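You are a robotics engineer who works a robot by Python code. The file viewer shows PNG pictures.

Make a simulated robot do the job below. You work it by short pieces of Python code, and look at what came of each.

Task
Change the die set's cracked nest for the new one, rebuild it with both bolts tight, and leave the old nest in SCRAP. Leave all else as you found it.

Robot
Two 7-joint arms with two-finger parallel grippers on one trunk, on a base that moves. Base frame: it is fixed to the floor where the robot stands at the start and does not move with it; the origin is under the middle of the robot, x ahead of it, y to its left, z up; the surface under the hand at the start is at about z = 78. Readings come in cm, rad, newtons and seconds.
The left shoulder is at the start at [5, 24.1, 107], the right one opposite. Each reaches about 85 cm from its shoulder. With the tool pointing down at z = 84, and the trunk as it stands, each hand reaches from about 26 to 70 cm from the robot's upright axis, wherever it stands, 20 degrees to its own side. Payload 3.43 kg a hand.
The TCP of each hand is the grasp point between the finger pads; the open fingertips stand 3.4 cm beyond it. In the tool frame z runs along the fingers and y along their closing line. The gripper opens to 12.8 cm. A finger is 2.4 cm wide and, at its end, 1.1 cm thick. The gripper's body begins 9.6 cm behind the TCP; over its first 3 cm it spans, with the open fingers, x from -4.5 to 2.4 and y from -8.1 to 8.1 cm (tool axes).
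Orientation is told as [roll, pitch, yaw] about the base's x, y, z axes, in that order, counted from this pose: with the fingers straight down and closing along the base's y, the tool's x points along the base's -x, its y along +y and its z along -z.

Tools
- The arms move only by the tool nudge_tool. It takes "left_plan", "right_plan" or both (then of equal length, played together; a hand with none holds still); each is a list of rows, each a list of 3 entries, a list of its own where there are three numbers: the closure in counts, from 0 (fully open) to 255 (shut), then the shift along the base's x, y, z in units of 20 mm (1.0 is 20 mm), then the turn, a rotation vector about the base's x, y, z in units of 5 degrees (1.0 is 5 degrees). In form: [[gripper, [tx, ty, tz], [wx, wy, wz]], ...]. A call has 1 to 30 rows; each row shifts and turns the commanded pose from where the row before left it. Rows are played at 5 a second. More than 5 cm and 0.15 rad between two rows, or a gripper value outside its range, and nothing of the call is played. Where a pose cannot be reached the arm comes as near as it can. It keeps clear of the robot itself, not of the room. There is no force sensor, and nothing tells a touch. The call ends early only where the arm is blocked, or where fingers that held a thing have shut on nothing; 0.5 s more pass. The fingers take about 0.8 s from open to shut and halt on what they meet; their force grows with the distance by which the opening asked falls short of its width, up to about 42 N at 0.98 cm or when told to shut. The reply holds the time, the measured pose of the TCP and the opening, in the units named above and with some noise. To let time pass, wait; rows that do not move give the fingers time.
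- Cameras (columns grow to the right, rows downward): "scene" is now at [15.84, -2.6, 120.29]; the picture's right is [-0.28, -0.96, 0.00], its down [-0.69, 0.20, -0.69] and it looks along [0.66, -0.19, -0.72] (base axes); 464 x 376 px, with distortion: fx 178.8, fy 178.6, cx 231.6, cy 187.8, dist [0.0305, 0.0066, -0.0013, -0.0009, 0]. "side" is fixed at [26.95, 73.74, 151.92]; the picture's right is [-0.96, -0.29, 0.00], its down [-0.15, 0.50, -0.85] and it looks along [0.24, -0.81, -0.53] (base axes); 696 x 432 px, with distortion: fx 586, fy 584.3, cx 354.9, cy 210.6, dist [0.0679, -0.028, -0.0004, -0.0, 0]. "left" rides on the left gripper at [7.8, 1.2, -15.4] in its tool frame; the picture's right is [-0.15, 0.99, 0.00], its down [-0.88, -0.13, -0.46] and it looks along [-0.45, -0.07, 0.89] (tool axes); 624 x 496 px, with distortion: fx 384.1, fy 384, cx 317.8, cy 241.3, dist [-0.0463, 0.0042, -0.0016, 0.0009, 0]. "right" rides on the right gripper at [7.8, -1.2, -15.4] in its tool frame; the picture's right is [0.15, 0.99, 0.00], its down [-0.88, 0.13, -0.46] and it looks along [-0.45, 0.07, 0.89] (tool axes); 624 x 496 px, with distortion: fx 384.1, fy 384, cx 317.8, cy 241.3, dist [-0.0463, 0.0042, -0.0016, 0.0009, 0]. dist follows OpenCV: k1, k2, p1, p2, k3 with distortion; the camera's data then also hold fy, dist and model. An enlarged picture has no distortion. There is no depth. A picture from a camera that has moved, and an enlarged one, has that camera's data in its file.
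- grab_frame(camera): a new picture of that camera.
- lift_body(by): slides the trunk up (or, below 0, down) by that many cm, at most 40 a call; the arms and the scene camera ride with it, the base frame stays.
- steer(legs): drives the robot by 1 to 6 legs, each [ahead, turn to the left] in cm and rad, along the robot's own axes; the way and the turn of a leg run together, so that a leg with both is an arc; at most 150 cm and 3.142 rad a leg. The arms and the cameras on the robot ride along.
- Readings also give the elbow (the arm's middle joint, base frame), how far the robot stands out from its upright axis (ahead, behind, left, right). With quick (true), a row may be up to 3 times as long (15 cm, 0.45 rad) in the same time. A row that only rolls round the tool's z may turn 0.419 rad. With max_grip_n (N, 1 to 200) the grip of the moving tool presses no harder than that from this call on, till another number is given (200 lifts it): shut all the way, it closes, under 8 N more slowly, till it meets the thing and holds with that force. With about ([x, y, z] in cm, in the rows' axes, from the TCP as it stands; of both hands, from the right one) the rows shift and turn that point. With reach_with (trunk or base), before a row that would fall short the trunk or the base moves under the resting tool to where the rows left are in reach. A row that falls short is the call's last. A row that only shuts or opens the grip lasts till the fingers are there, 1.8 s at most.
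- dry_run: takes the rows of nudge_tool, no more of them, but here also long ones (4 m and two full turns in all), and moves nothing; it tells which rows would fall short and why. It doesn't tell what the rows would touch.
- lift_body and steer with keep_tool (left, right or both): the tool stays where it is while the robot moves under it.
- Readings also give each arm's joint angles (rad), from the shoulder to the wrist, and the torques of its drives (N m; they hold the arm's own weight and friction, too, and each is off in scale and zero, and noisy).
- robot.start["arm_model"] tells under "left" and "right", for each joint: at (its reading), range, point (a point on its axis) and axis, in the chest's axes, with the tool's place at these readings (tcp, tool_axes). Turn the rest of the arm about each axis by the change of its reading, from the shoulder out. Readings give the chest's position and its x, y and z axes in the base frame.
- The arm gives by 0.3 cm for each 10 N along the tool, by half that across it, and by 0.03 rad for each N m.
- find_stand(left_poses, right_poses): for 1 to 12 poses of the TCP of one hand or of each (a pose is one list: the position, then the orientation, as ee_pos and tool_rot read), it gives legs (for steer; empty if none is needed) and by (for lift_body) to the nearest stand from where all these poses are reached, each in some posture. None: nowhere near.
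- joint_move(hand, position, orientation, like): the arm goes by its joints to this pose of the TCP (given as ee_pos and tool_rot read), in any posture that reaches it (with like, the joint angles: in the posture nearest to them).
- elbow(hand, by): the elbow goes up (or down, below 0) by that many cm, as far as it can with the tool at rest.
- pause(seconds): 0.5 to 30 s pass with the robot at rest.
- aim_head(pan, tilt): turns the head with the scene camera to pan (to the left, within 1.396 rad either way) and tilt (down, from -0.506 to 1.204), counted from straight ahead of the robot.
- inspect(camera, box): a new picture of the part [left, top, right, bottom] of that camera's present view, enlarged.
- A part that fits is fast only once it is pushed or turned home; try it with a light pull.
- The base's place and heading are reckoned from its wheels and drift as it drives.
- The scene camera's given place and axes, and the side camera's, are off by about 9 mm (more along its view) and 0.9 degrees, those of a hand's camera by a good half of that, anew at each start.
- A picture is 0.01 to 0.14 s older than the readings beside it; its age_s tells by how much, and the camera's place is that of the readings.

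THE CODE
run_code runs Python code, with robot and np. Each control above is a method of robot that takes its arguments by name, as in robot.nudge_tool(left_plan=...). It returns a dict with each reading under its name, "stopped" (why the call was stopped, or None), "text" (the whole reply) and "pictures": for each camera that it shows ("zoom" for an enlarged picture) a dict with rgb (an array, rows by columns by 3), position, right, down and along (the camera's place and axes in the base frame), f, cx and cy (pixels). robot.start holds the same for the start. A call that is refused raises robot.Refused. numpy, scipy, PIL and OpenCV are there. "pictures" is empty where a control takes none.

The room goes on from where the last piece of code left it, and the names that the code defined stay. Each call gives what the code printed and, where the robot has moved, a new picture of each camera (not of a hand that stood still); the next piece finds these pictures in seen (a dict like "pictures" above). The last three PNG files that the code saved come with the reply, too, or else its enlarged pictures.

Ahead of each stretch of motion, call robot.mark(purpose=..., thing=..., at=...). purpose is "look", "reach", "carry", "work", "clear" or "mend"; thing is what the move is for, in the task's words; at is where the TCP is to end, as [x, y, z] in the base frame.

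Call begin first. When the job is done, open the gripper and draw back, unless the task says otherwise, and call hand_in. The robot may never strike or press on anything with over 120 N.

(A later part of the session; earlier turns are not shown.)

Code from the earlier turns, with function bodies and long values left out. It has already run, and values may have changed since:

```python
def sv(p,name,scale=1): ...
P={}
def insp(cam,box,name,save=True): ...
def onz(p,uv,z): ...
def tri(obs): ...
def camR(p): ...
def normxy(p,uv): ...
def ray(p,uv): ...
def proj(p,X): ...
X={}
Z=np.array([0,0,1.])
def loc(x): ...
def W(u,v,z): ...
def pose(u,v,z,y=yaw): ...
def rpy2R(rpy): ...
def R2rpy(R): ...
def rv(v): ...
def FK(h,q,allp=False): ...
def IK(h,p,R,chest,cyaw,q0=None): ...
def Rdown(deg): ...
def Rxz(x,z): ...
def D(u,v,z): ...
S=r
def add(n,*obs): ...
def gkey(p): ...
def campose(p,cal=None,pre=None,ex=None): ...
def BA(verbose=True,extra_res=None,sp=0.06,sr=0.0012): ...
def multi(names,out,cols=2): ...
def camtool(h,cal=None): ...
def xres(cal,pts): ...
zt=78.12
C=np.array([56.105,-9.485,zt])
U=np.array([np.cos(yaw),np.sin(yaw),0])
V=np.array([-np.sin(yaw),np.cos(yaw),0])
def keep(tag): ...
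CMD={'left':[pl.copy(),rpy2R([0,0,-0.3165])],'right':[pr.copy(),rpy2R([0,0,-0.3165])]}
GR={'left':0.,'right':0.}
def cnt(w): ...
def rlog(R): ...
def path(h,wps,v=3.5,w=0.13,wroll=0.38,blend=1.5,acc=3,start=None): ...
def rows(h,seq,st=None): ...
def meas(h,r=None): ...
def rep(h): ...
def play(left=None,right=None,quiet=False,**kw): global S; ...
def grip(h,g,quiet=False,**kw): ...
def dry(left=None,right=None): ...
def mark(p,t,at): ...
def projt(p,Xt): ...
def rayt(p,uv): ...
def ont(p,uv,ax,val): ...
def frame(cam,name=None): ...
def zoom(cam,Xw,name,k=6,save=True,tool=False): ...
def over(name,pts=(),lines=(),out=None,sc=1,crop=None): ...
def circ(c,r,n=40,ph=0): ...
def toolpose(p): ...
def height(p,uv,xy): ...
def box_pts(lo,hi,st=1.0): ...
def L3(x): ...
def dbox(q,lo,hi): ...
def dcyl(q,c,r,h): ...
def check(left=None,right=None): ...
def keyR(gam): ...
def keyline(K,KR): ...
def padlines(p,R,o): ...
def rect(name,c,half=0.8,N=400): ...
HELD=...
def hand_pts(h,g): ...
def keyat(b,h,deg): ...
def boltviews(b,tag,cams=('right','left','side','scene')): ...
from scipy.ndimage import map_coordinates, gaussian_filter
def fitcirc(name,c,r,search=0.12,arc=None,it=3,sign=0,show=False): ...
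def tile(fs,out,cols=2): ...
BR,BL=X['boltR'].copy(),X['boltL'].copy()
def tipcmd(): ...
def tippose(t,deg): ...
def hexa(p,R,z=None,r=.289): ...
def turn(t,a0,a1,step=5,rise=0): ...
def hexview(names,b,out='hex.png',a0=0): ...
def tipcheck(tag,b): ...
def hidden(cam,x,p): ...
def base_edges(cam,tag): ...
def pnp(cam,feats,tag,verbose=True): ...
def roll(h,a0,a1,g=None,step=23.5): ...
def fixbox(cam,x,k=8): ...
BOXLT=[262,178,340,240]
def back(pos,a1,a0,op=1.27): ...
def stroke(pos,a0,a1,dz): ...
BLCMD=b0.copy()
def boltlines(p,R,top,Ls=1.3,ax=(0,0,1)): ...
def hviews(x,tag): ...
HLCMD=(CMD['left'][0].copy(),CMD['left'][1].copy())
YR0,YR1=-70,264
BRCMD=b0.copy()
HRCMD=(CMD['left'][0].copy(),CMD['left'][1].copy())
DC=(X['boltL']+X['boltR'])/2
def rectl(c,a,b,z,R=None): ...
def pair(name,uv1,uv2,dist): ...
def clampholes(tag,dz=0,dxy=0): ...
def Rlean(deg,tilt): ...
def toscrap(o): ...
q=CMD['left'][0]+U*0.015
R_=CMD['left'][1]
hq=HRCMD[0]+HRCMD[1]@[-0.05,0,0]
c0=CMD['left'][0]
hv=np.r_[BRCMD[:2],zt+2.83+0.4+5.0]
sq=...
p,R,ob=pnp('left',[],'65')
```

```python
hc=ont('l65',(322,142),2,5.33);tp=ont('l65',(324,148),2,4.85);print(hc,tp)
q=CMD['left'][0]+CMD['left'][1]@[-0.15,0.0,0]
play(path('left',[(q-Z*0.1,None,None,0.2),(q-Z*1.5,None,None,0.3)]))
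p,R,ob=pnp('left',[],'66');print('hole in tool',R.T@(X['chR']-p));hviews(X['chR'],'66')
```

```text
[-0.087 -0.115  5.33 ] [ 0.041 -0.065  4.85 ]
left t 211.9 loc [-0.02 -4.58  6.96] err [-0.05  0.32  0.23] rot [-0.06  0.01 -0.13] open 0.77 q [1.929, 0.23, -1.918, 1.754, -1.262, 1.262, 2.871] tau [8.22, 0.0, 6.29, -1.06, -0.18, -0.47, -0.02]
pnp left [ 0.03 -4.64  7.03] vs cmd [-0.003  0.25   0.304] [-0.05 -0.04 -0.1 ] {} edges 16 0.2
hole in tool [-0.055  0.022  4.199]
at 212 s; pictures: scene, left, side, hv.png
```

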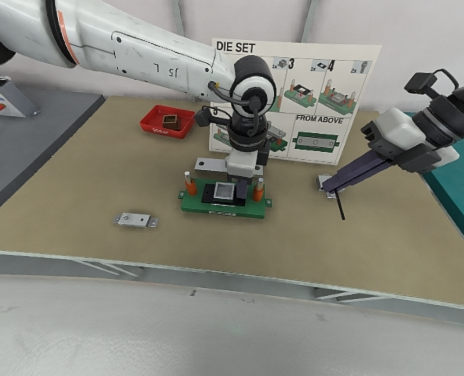

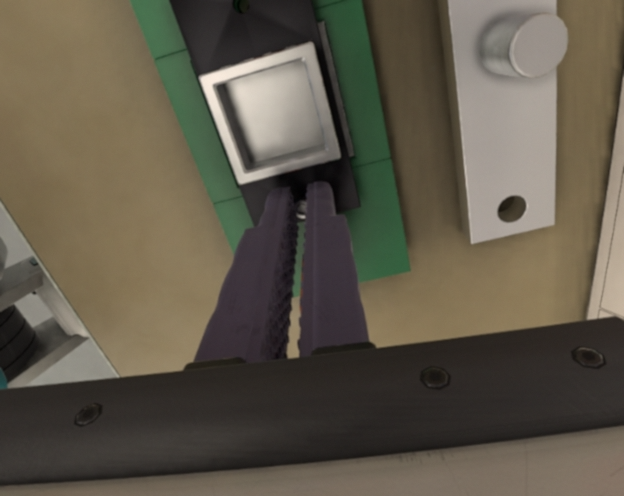

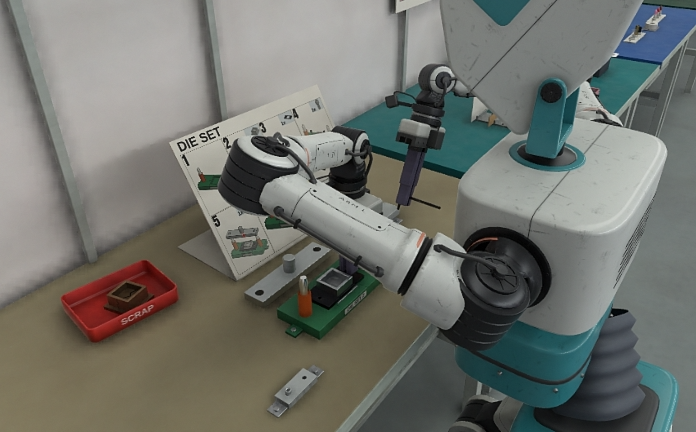

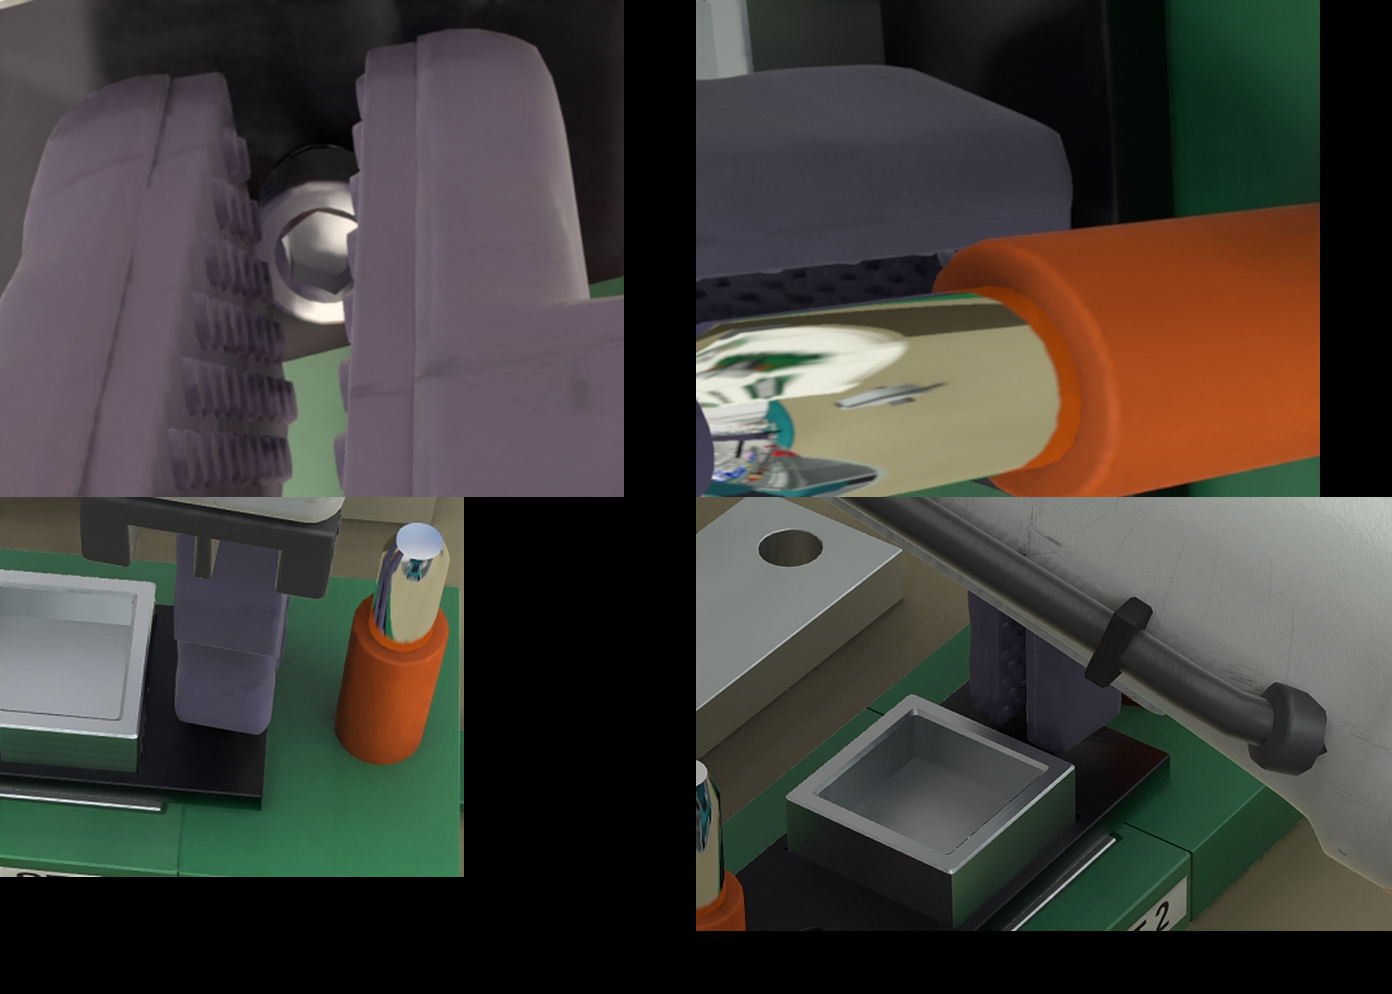

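```python
YR0=-66
mark('work','right bolt',CMD['left'][0])
play(roll('left',YR1,YR0));IN={'R':YR1-YR0}
p,R,ob=pnp('left',[],'67');print('hole in tool',R.T@(X['chR']-p));insp('left',BOXLT,'l67',False)
c0=CMD['left'][0].copy()
play([(c0+Z*.25,Rdown(YR0),255),(c0+Z*.5,Rdown(YR0),255)])
p,R,ob=pnp('left',[],'68');print('hole in tool',R.T@(X['chR']-p));hviews(X['chR'],'68')
```

```text
left t 215.5 loc [ 0.18 -4.66  6.78] err [0.15 0.24 0.05] rot [-0.02  0.18 -0.11] open 0.77 q [1.676, 0.279, -1.635, 1.749, -1.475, 1.518, -2.838] tau [9.81, -0.05, 8.07, -0.53, -0.57, -0.22, -0.02]
pnp left [ 0.17 -4.72  7.03] vs cmd [0.135 0.178 0.299] [0.16 0.1  0.04] {} edges 8 1.2
hole in tool [ 0.045 -0.103  4.194]
left t 216.0 loc [ 0.17 -4.66  6.79] err [ 0.14  0.23 -0.44] rot [ 0.03  0.08 -0.11] open 0.77 q [1.677, 0.281, -1.635, 1.752, -1.475, 1.52, -2.834] tau [13.06, 0.28, 12.78, -0.68, 0.06, 0.28, 0.0]
pnp left [ 0.06 -4.72  7.04] vs cmd [ 0.031  0.171 -0.19 ] [ 0.19  0.13 -0.01] {} edges 8 0.2
hole in tool [ 0.006 -0.004  4.205]
at 216 s; pictures: scene, left, side, hv.png
```

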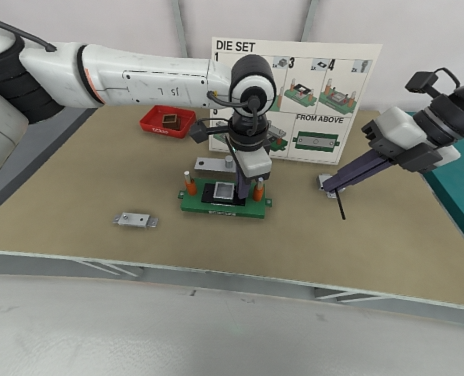

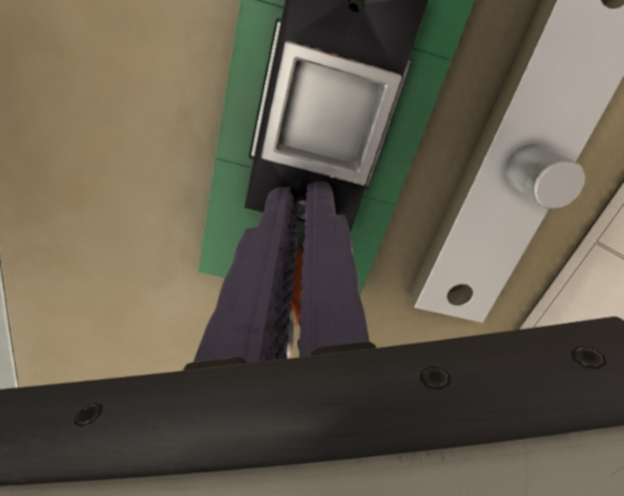

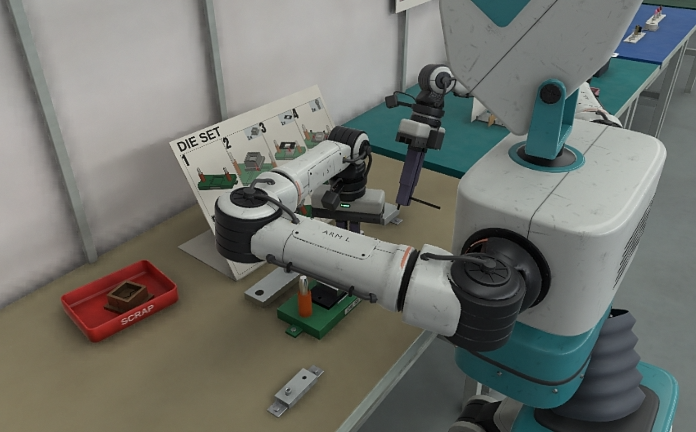

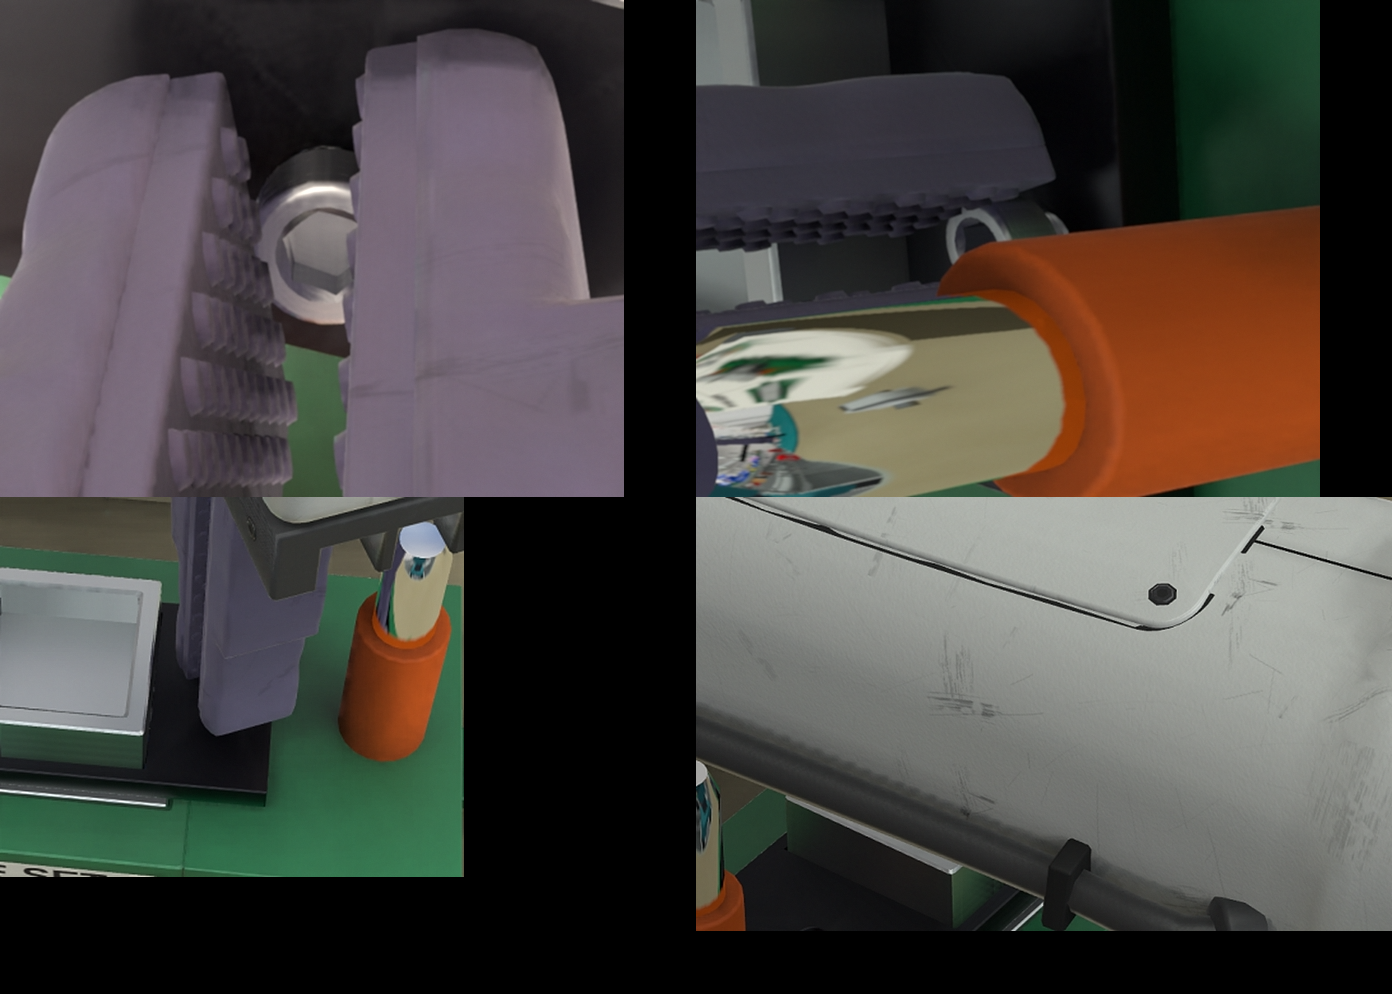

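```python
def boltheight(b,tag,guess,arc,name=None):
    if name is None:
        pnp('right',[],'bh',False);name='rb'+tag;zoom('right',b+Z*.3,name,8,False)
    im=gaussian_filter(P[name]['rgb'].astype(float),(.8,.8,0)).min(-1);an=np.radians(np.linspace(*arc,50));dirs=np.outer(np.cos(an),U)+np.outer(np.sin(an),V)
    best=(-1e9,)
    for h in np.arange(guess-.3,guess+.3,.005):
        for du in np.arange(-.08,.081,.01):
            c=b+Z*h+U*du;qi=proj(name,c+dirs*.445);qo=proj(name,c+dirs*.505)
            s=(map_coordinates(im,qi.T[::-1],order=1)-map_coordinates(im,qo.T[::-1],order=1)).mean()
            if s>best[0]: best=(s,h,du)
    over(name,[],[proj(name,circ(b+Z*best[1]+U*best[2],.48))],out='bh_'+tag)
    return np.round(best,3)
print(boltheight(BR,'68',0.35,(-30,100)))
def clampstate(tag):
    zoom('scene',DC+Z*3,'S'+tag,6,False);o=fitcirc('S'+tag,X['pinL'],.54)[0]-X['pinL']
    c=fitcirc('S'+tag,X['chL'],.34);print('left hole off',(L3(c[0])-L3(X['chL']))[0],c[1],c[3],'pin off',L3(o+C)[0])
clampstate('68');insp('left',[305,0,409,60],'t1')
zoom('right',X['chR']+Z*.5,'r68b',8,False);multi(['r37','r68b'],'a.png')
```

```text
[52.982  0.32  -0.04 ]
left hole off [-0.063 -0.033  0.   ] 0.3242879927588498 0.4583333333333333 pin off [ 0.011 -0.019  0.   ]
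at 216 s; pictures: bh_68.png, t1.png, a.png
```

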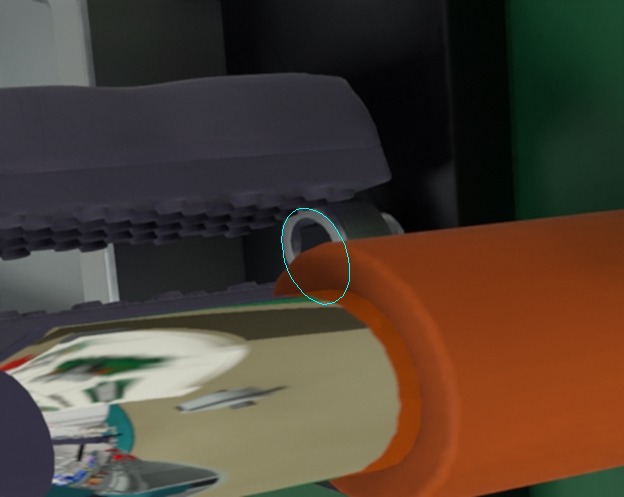

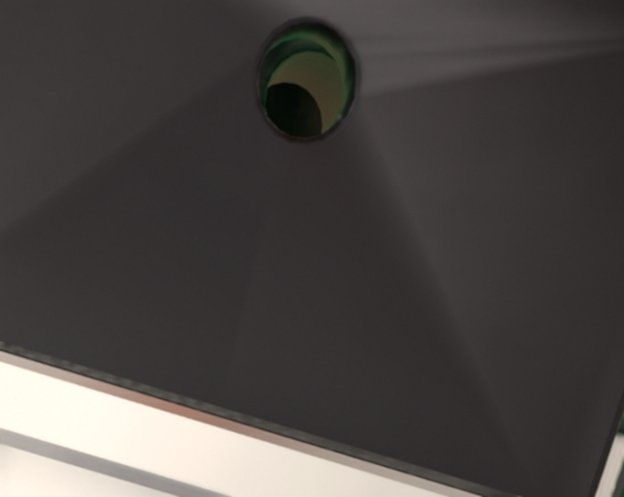

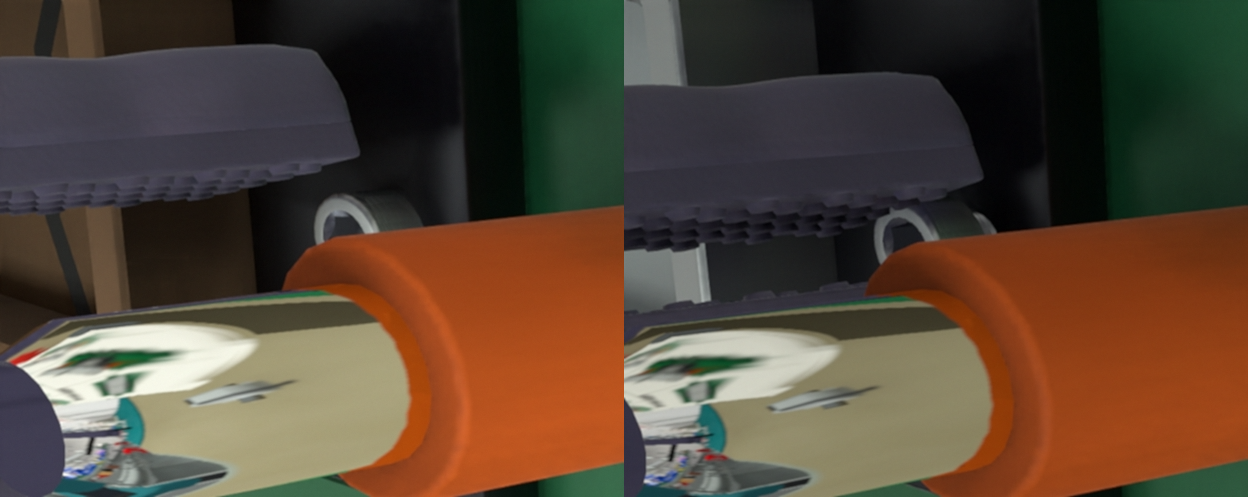

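```python
def ringrel(name,b):
    return None
b0=np.r_[c0[:2],zt+6.83]+D(0.0,0.05,0)
for k in range(3):
    back(b0,YR0,YR1)
    insp('left',BOXLT,f'l7{k}',False)
    stroke(b0,YR1,YR0,-0.08);IN['R']+=YR1-YR0
    b0=b0-Z*0.092
    insp('left',BOXLT,f'l7{k}e',False)
    h=boltheight(BR,f'7{k}',0.23-0.09*k,(-30,100));print('height',h)
multi(['l70','l70e','l72','l72e'],'a.png')
```

```text
left t 220.8 loc [ 0.21 -4.61  6.66] err [ 0.18  0.24 -0.17] rot [-0.26 -0.32 -0.13] open 1.28 q [1.934, 0.23, -1.929, 1.759, -1.262, 1.25, 2.875] tau [10.4, 0.69, 8.63, -1.14, 0.03, 0.02, 0.01]
left t 225.2 loc [ 0.1  -4.71  6.77] err [0.07 0.14 0.02] rot [-0.37  0.27 -0.17] open 0.87 q [1.67, 0.286, -1.635, 1.754, -1.478, 1.511, -2.84] tau [11.12, 0.46, 9.61, -0.96, -0.51, 0.18, -0.04]
height [59.942  0.235 -0.04 ]
left t 229.1 loc [ 0.04 -4.71  6.68] err [ 0.01  0.14 -0.06] rot [-0.04 -0.4   0.1 ] open 1.28 q [1.923, 0.229, -1.922, 1.758, -1.271, 1.255, 2.882] tau [10.4, 0.53, 8.75, -1.34, 0.05, 0.08, -0.05]
left t 233.6 loc [ 0.2  -4.71  6.56] err [ 0.17  0.13 -0.1 ] rot [-0.33  0.04 -0.51] open 0.81 q [1.66, 0.284, -1.628, 1.756, -1.491, 1.518, -2.84] tau [10.36, 1.13, 8.82, 0.09, -0.04, 0.64, -0.04]
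height [58.083  0.14  -0.01 ]
left t 238.1 loc [ 0.12 -4.59  6.55] err [ 0.09  0.26 -0.1 ] rot [-0.07 -0.11 -0.07] open 1.21 q [1.909, 0.236, -1.906, 1.756, -1.283, 1.272, 2.883] tau [10.58, 0.38, 8.5, -1.35, 0.07, 0.09, -0.02]
left t 242.5 loc [ 0.03 -4.63  6.41] err [-0.    0.22 -0.16] rot [ 0.11  0.17 -0.11] open 0.88 q [1.658, 0.281, -1.628, 1.751, -1.491, 1.525, -2.838] tau [11.06, 0.33, 8.96, -0.51, -0.43, 0.25, -0.01]
height [56.198  0.055 -0.06 ]
at 243 s; pictures: scene, left, side, bh_71.png, bh_72.png, a.png
```

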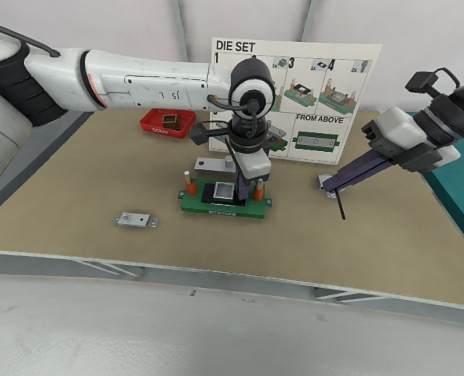

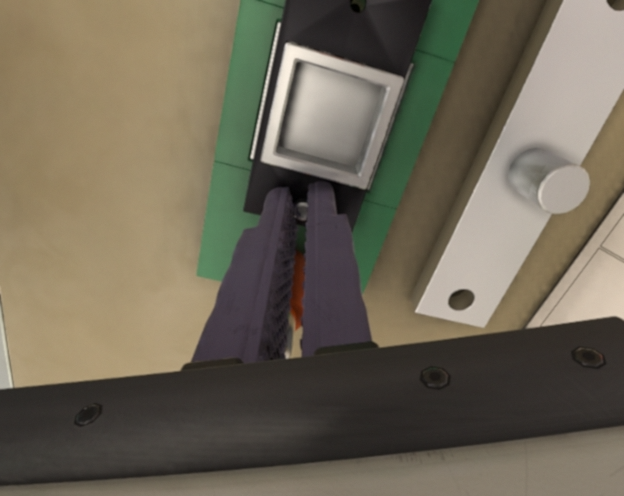

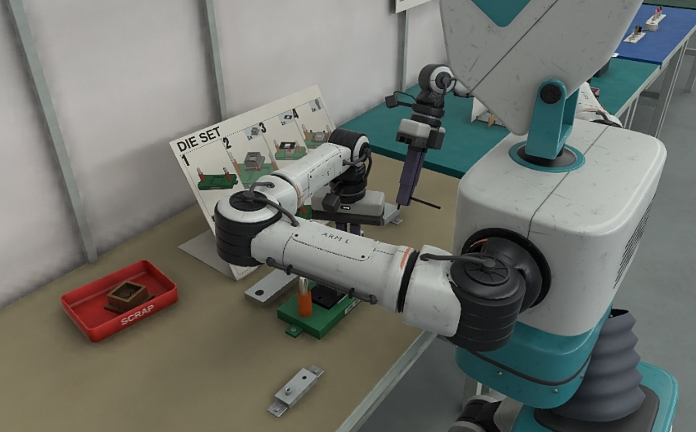

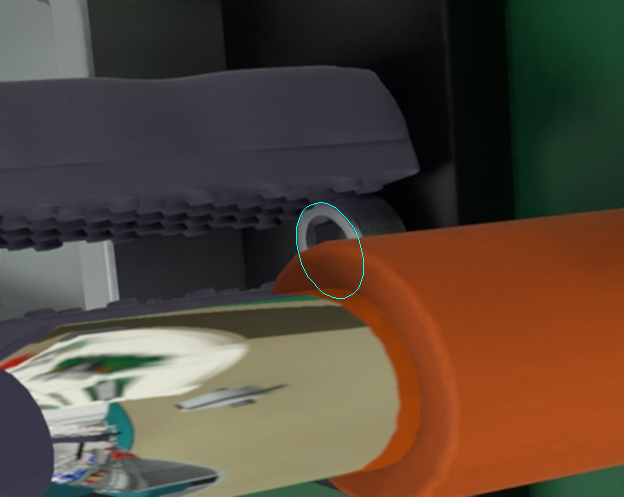

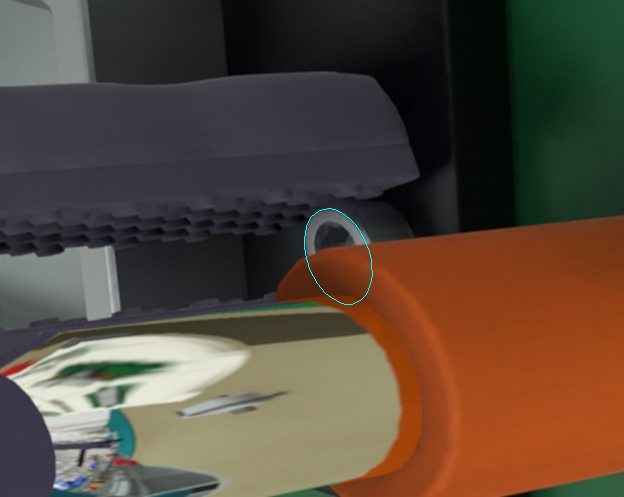

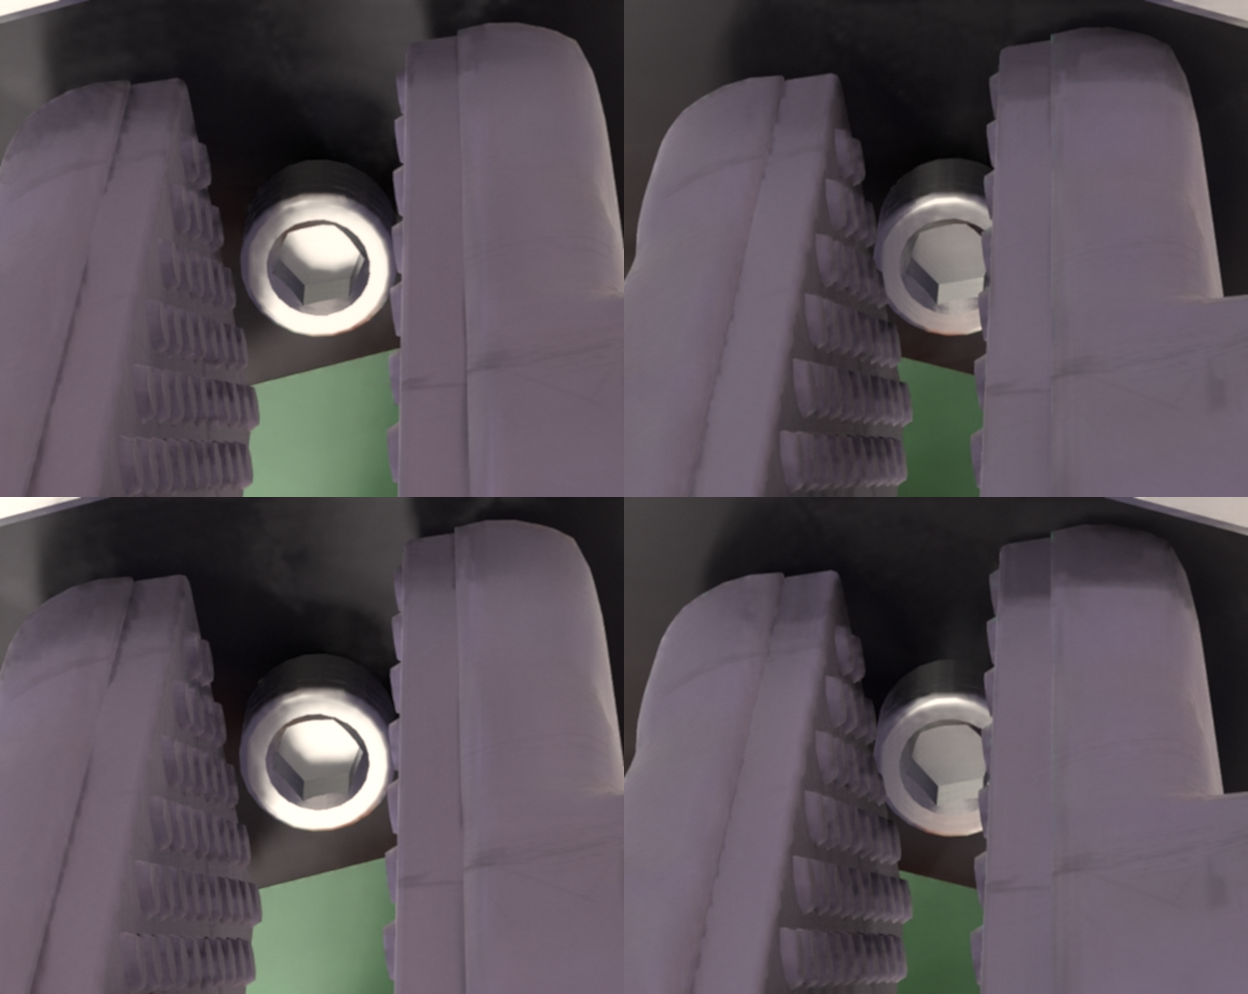

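```python
back(b0,YR0,160)
stroke(b0,160,20,-0.03);IN['R']+=140
insp('left',BOXLT,'l73e',False)
mark('clear','right bolt',CMD['left'][0]);grip('left',cnt(1.3));HELD.pop('left')
insp('left',BOXLT,'l73o',False)
c0=CMD['left'][0];hq=HLCMD[0]-Z*0.15
sq=path('left',[(c0+Z*2.6,None,None,1.2),(W(-5,0,10.2),Rdown(45),None),(W(-8.5,15,9.5),Rdown(105),cnt(1.7)),(hq+Z*2,HLCMD[1],cnt(1.7),2.5),(hq,None,None,0.8)],w=0.145);check(sq[1:])
```

```text
left t 245.6 loc [ 0.07 -4.6   6.39] err [ 0.04  0.24 -0.16] rot [-0.03  0.25  0.1 ] open 1.27 q [1.798, 0.262, -1.787, 1.749, -1.374, 1.382, 1.091] tau [10.85, -0.04, 9.36, -0.93, 0.02, 0.07, -0.05]
left t 248.2 loc [ 0.06 -4.67  6.37] err [ 0.03  0.18 -0.15] rot [-0.12 -0.17 -0.05] open 0.85 q [1.696, 0.279, -1.674, 1.756, -1.466, 1.48, -1.335] tau [12.28, 0.85, 10.06, -0.78, -0.52, 0.11, -0.07]
left t 248.9 loc [ 0.21 -4.63  6.63] err [0.18 0.22 0.11] rot [-0.23 -0.21 -0.28] open 1.34 q [1.698, 0.279, -1.672, 1.751, -1.464, 1.482, -1.342] tau [11.08, 0.31, 9.28, -0.05, 0.02, -0.07, 0.02]
clear 20 {'lf-base': (2.47, 0), 'lf-pins': (0.4, 0), 'lf-nest': (0.33, 0), 'hands': (9.11, 0), 'lf-table': (1.52, 19)}
at 249 s; pictures: scene, left, side, 937_zoom.png, 939_zoom.png
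```

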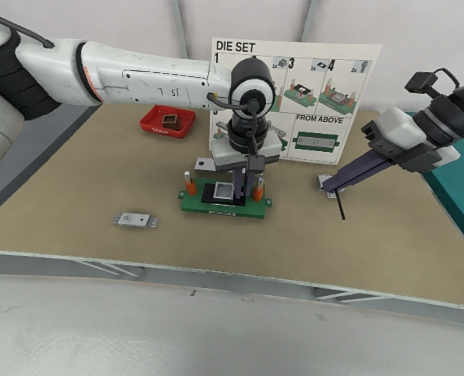

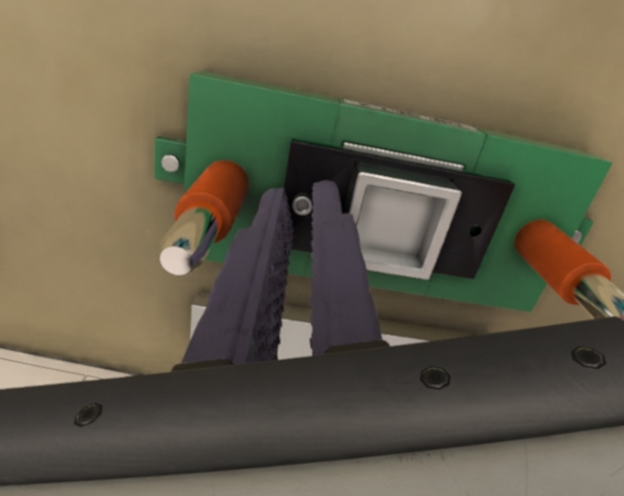

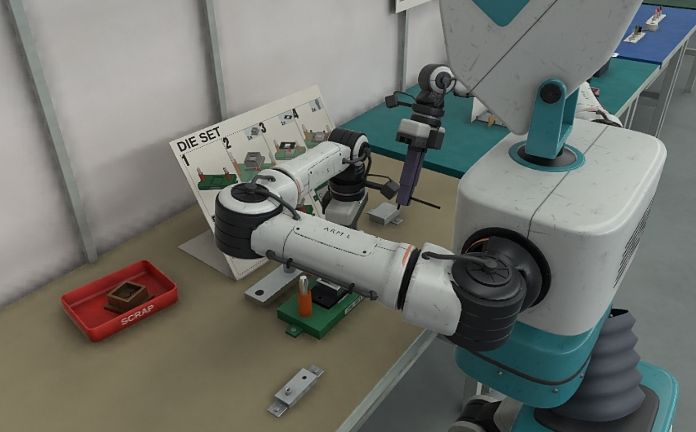

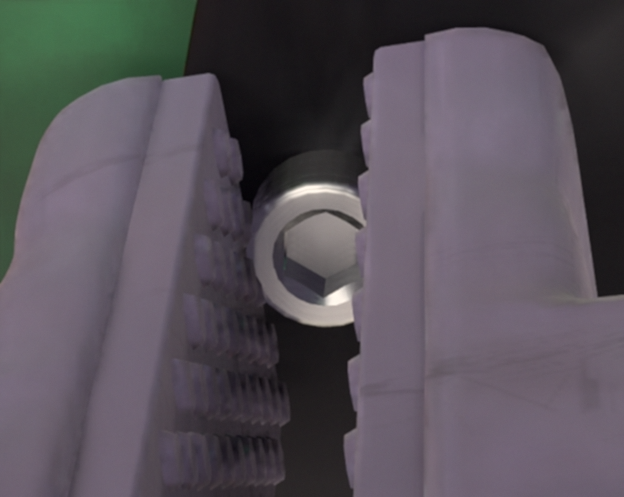

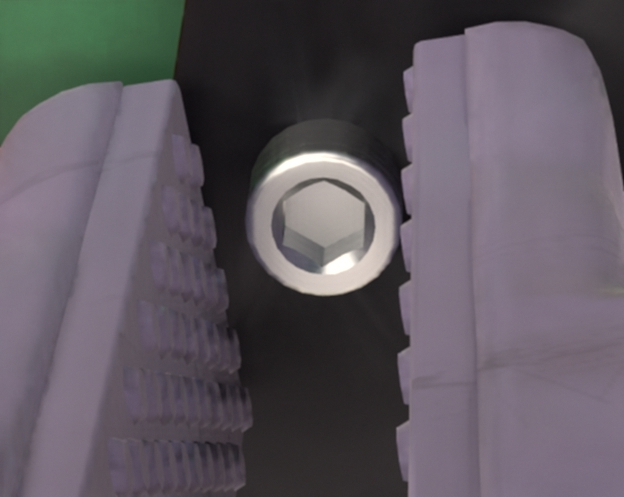

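```python
mark('reach','left bolt',hq);play(sq)
print(boltheight(BR,'74',0.0,(-30,100)));clampstate('74')
hviews(X['holeL']+Z*.5,'74')
```

```text
left t 253.4 loc [-8.88 24.13  4.86] err [ 0.05  0.28 -0.06] rot [ 0.02  0.37 -0.08] open 1.66 q [1.789, 1.349, -1.82, 2.346, -1.557, 1.517, 0.024] tau [5.41, -1.78, 7.54, 0.38, -0.01, -0.07, 0.02]
[64.776  0.     0.01 ]
left hole off [-0.044 -0.003  0.   ] 0.31738942873667303 0.4583333333333333 pin off [0.009 0.001 0.   ]
at 253 s; pictures: scene, left, side, bh_74.png, hv.png
```

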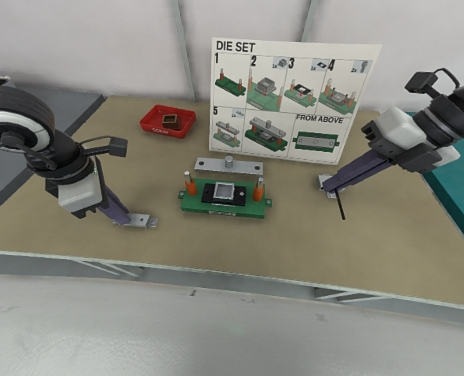

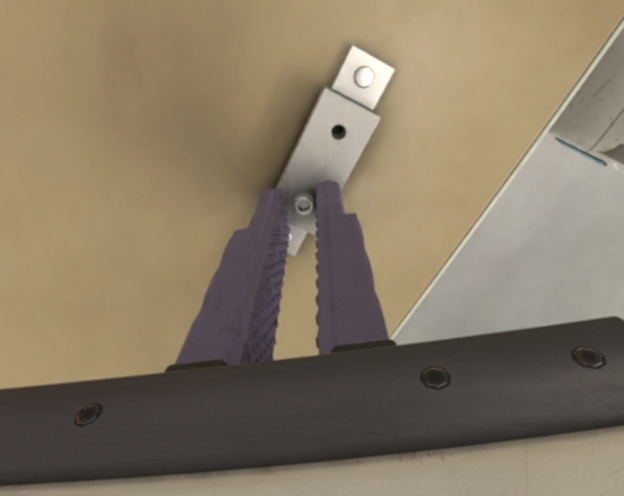

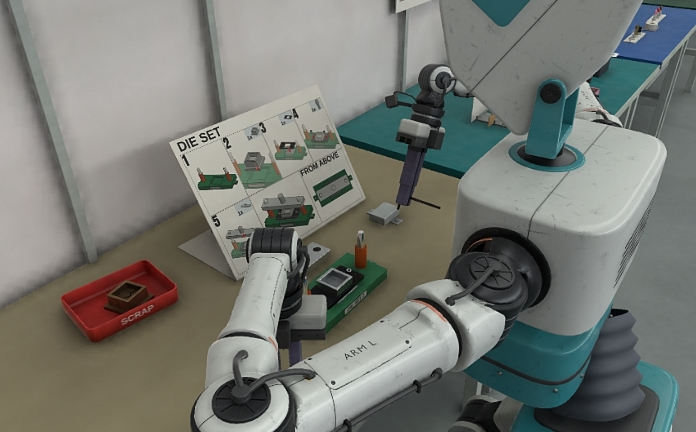

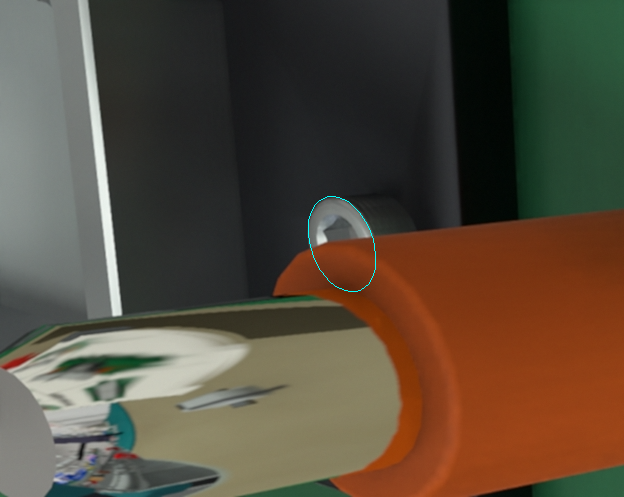

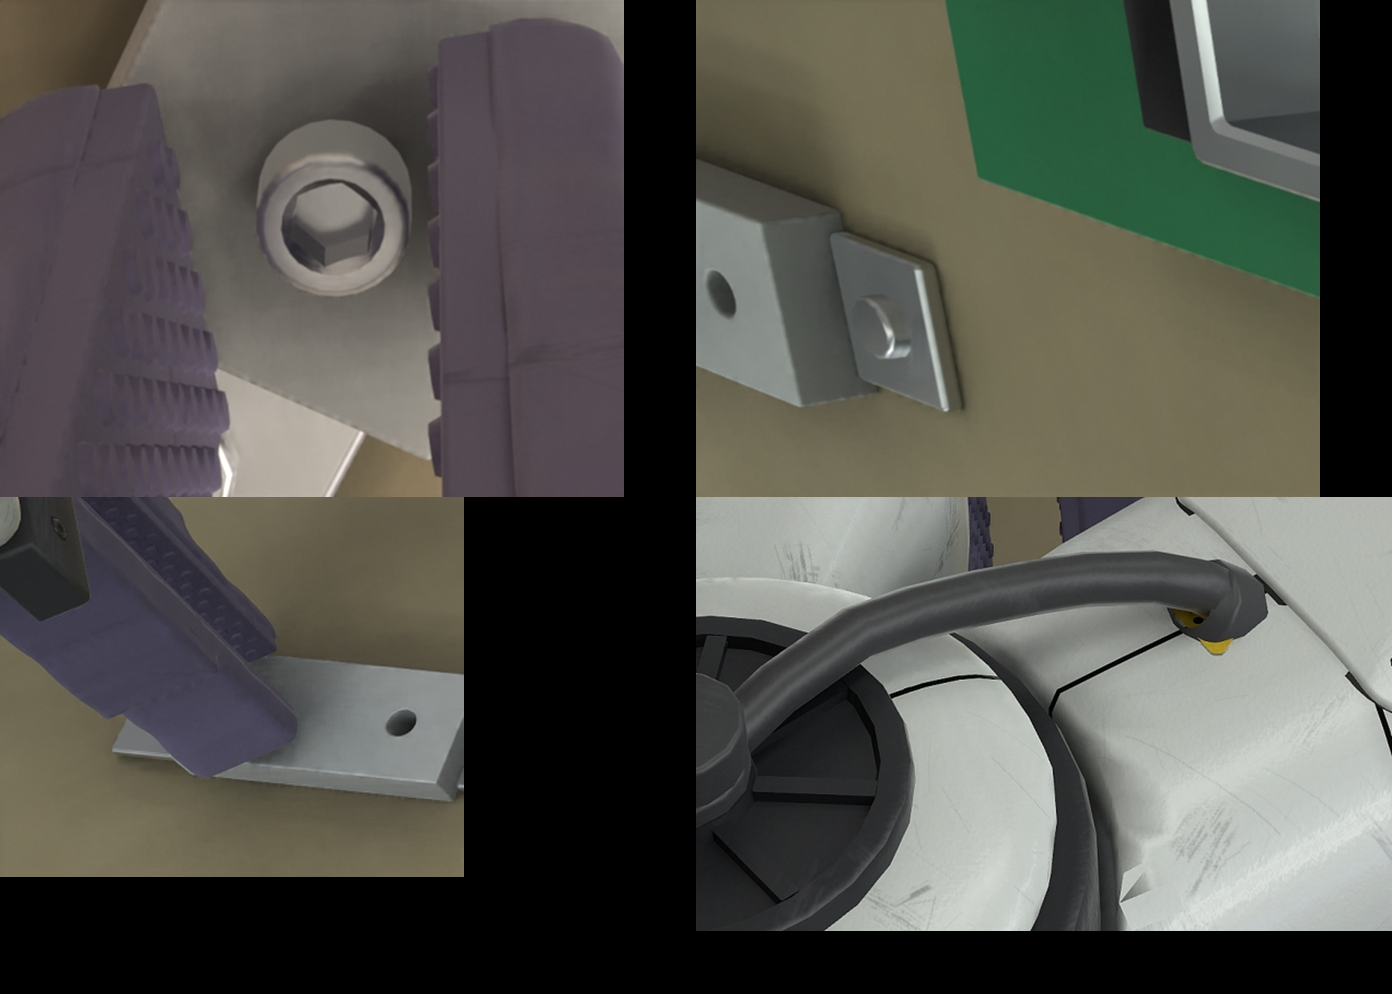

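```python
d=ont('l74',(334,224),2,2.97);print(d)
q=CMD['left'][0]+CMD['left'][1]@[d[0],d[1],0]
play([(q,CMD['left'][1],GR['left']),(q,CMD['left'][1],GR['left']),(q,CMD['left'][1],255)]);assert 0.7<S['left_opening']<1.05
HELD['left']=box_pts([-.3,-.3,3.4],[.3,.3,5],.4);c0=CMD['left'][0]
Y0,Y1=-62,268
hv=np.r_[BLCMD[:2],zt+2.83+0.4+5.0]+D(0,-0.08,0)
sq=path('left',[(c0+Z*1.5,None,None,0.7),(c0+Z*4.5-V*4,Rdown(150),None),(W(-6,8,10.8),Rdown(225),None),(hv+Z*2.5-U*.8,Rdown(263),None),(hv+Z*1.2,Rdown(Y1),None,1.5),(hv,None,None,0.6)],w=0.145);check(sq[2:])
mark('carry','left bolt',hv-Z*1.4);play(sq)
p,R,ob=pnp('left',[],'75');print('hole in tool',R.T@(X['chL']-p));hviews(X['chL'],'75')
```

```text
[0.222 0.084 2.97 ]
left t 254.6 loc [-8.85 23.82  4.85] err [ 0.02  0.19 -0.07] rot [ 0.09  0.27 -0.08] open 0.85 q [1.789, 1.34, -1.819, 2.347, -1.557, 1.515, 0.033] tau [5.69, -1.54, 7.36, 0.16, 0.07, 0.0, -0.02]
clear 22 {'lf-table': (1.5, 0), 'hands': (20.89, 15), 'lf-pins': (1.44, 15), 'lf-nest': (0.9, 21), 'lf-base': (1.18, 21)}
left t 259.8 loc [0.18 4.7  8.23] err [ 0.2   0.18 -0.  ] rot [-0.06  0.    0.11] open 0.84 q [1.916, 0.545, -1.88, 1.932, -1.332, 1.354, 2.845] tau [9.87, 0.04, 8.62, -0.72, -0.03, -0.03, -0.01]
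pnp left [0.08 4.65 8.07] vs cmd [ 0.095  0.13  -0.157] [0.29 0.04 0.15] {'pinL': 0.5, 'tabL': 1.2} edges 16 0.5
hole in tool [ 0.003 -0.012  5.238]
at 260 s; pictures: scene, left, side, hv.png
```

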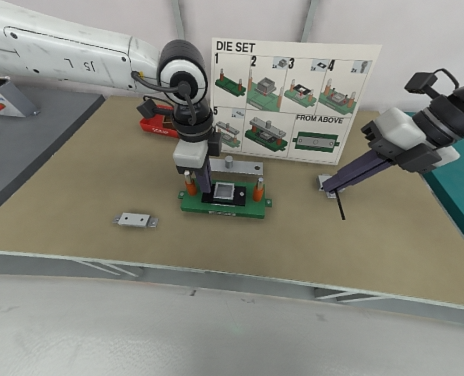

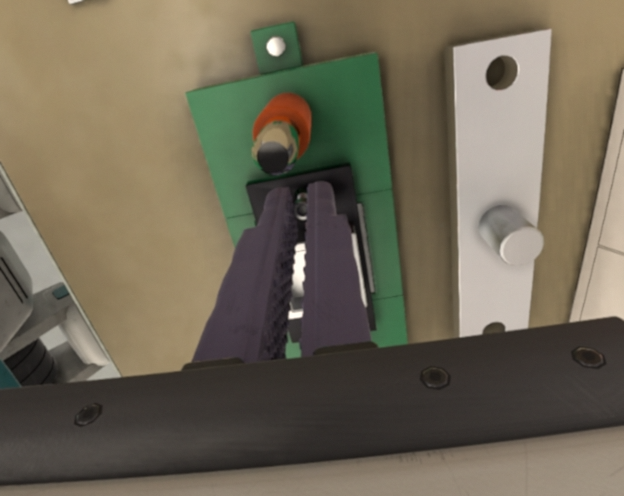

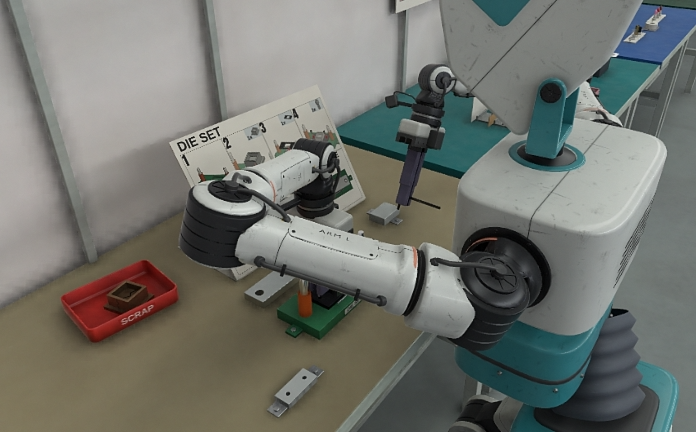

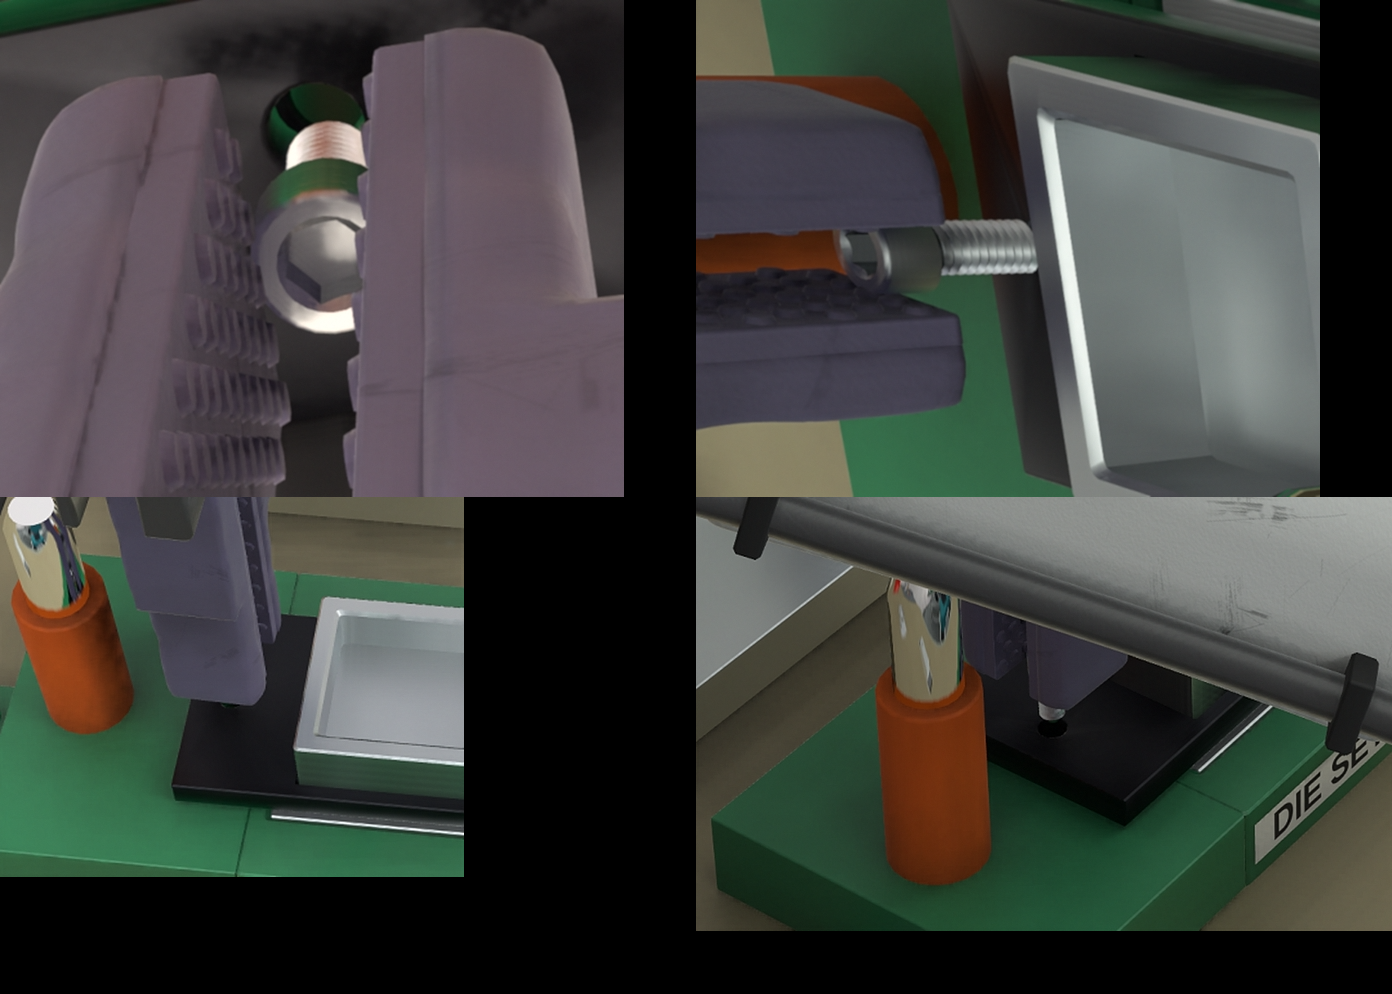

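```python
c,r,uv,qq=fitcirc('l75',X['chL']-U*.1,.34,search=0.05,arc=(40,200));print(L3(c)-L3(X['chL']),r,uv,qq)
hc=ont('l75',uv,2,5.24);tp=ont('l75',(328,159),2,4.85);print(hc,tp,ont('l75',(328,261),2,2.97))
im=P['l75']['rgb'];P['l75g']=dict(P['l75']);P['l75g']['rgb']=(255*(im/255.)**0.5).astype(np.uint8)
over('l75g',[],[proj('l75',circ(c,r)),proj('l75',circ(np.r_[BL[:2],zt+2.01],.33))],crop=(230,30,410,210),sc=4,out='a');over('l75g',crop=(230,30,410,210),sc=4,out='b')
```

```text
[[-0.142  0.038  0.   ]] 0.35906960916783176 [312.795 130.729] 0.9833333333333333
[ 0.036 -0.155  5.24 ] [-0.041 -0.051  4.85 ] [-0.016  0.005  2.97 ]
at 260 s; pictures: a.png, b.png
```

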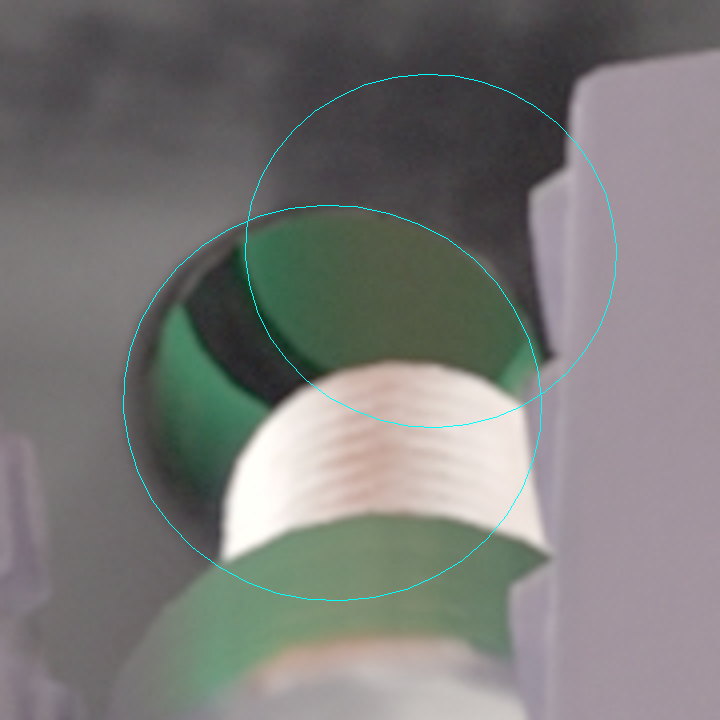

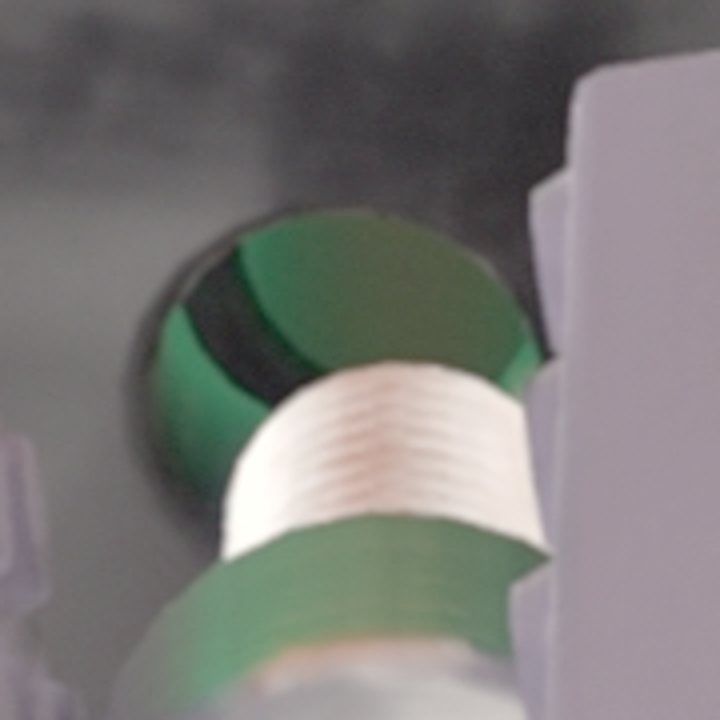

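```python
c0=CMD['left'][0].copy();R_=CMD['left'][1]
q1=c0+R_@[0.06,-0.09,0];q2=c0+R_@[0.04,0.06,0]
play(path('left',[(q1-Z*0.05,None,None,0.12),(q1-Z*0.7,None,None,0.25),(q2-Z*0.85,None,None,0.1),(q2-Z*1.5,None,None,0.25)]))
p,R,ob=pnp('left',[],'76');print('hole in tool',R.T@(X['chL']-p));print(boltheight(BL,'76',0.5,(100,280)));hviews(X['chL'],'76')
```

```text
left t 262.0 loc [0.14 4.63 6.92] err [0.09 0.07 0.19] rot [ 0.06 -0.    0.11] open 0.84 q [1.895, 0.545, -1.894, 1.936, -1.36, 1.335, 2.85] tau [8.73, -0.39, 7.23, -0.45, -0.09, -0.34, 0.01]
pnp left [0.07 4.74 6.88] vs cmd [0.023 0.184 0.145] [0.33 0.06 0.14] {'pinL': 0.5, 'tabL': 0.9} edges 16 0.4
hole in tool [-0.085  0.003  4.04 ]
[28.5    0.325  0.08 ]
at 262 s; pictures: scene, left, side, bh_76.png, hv.png
```

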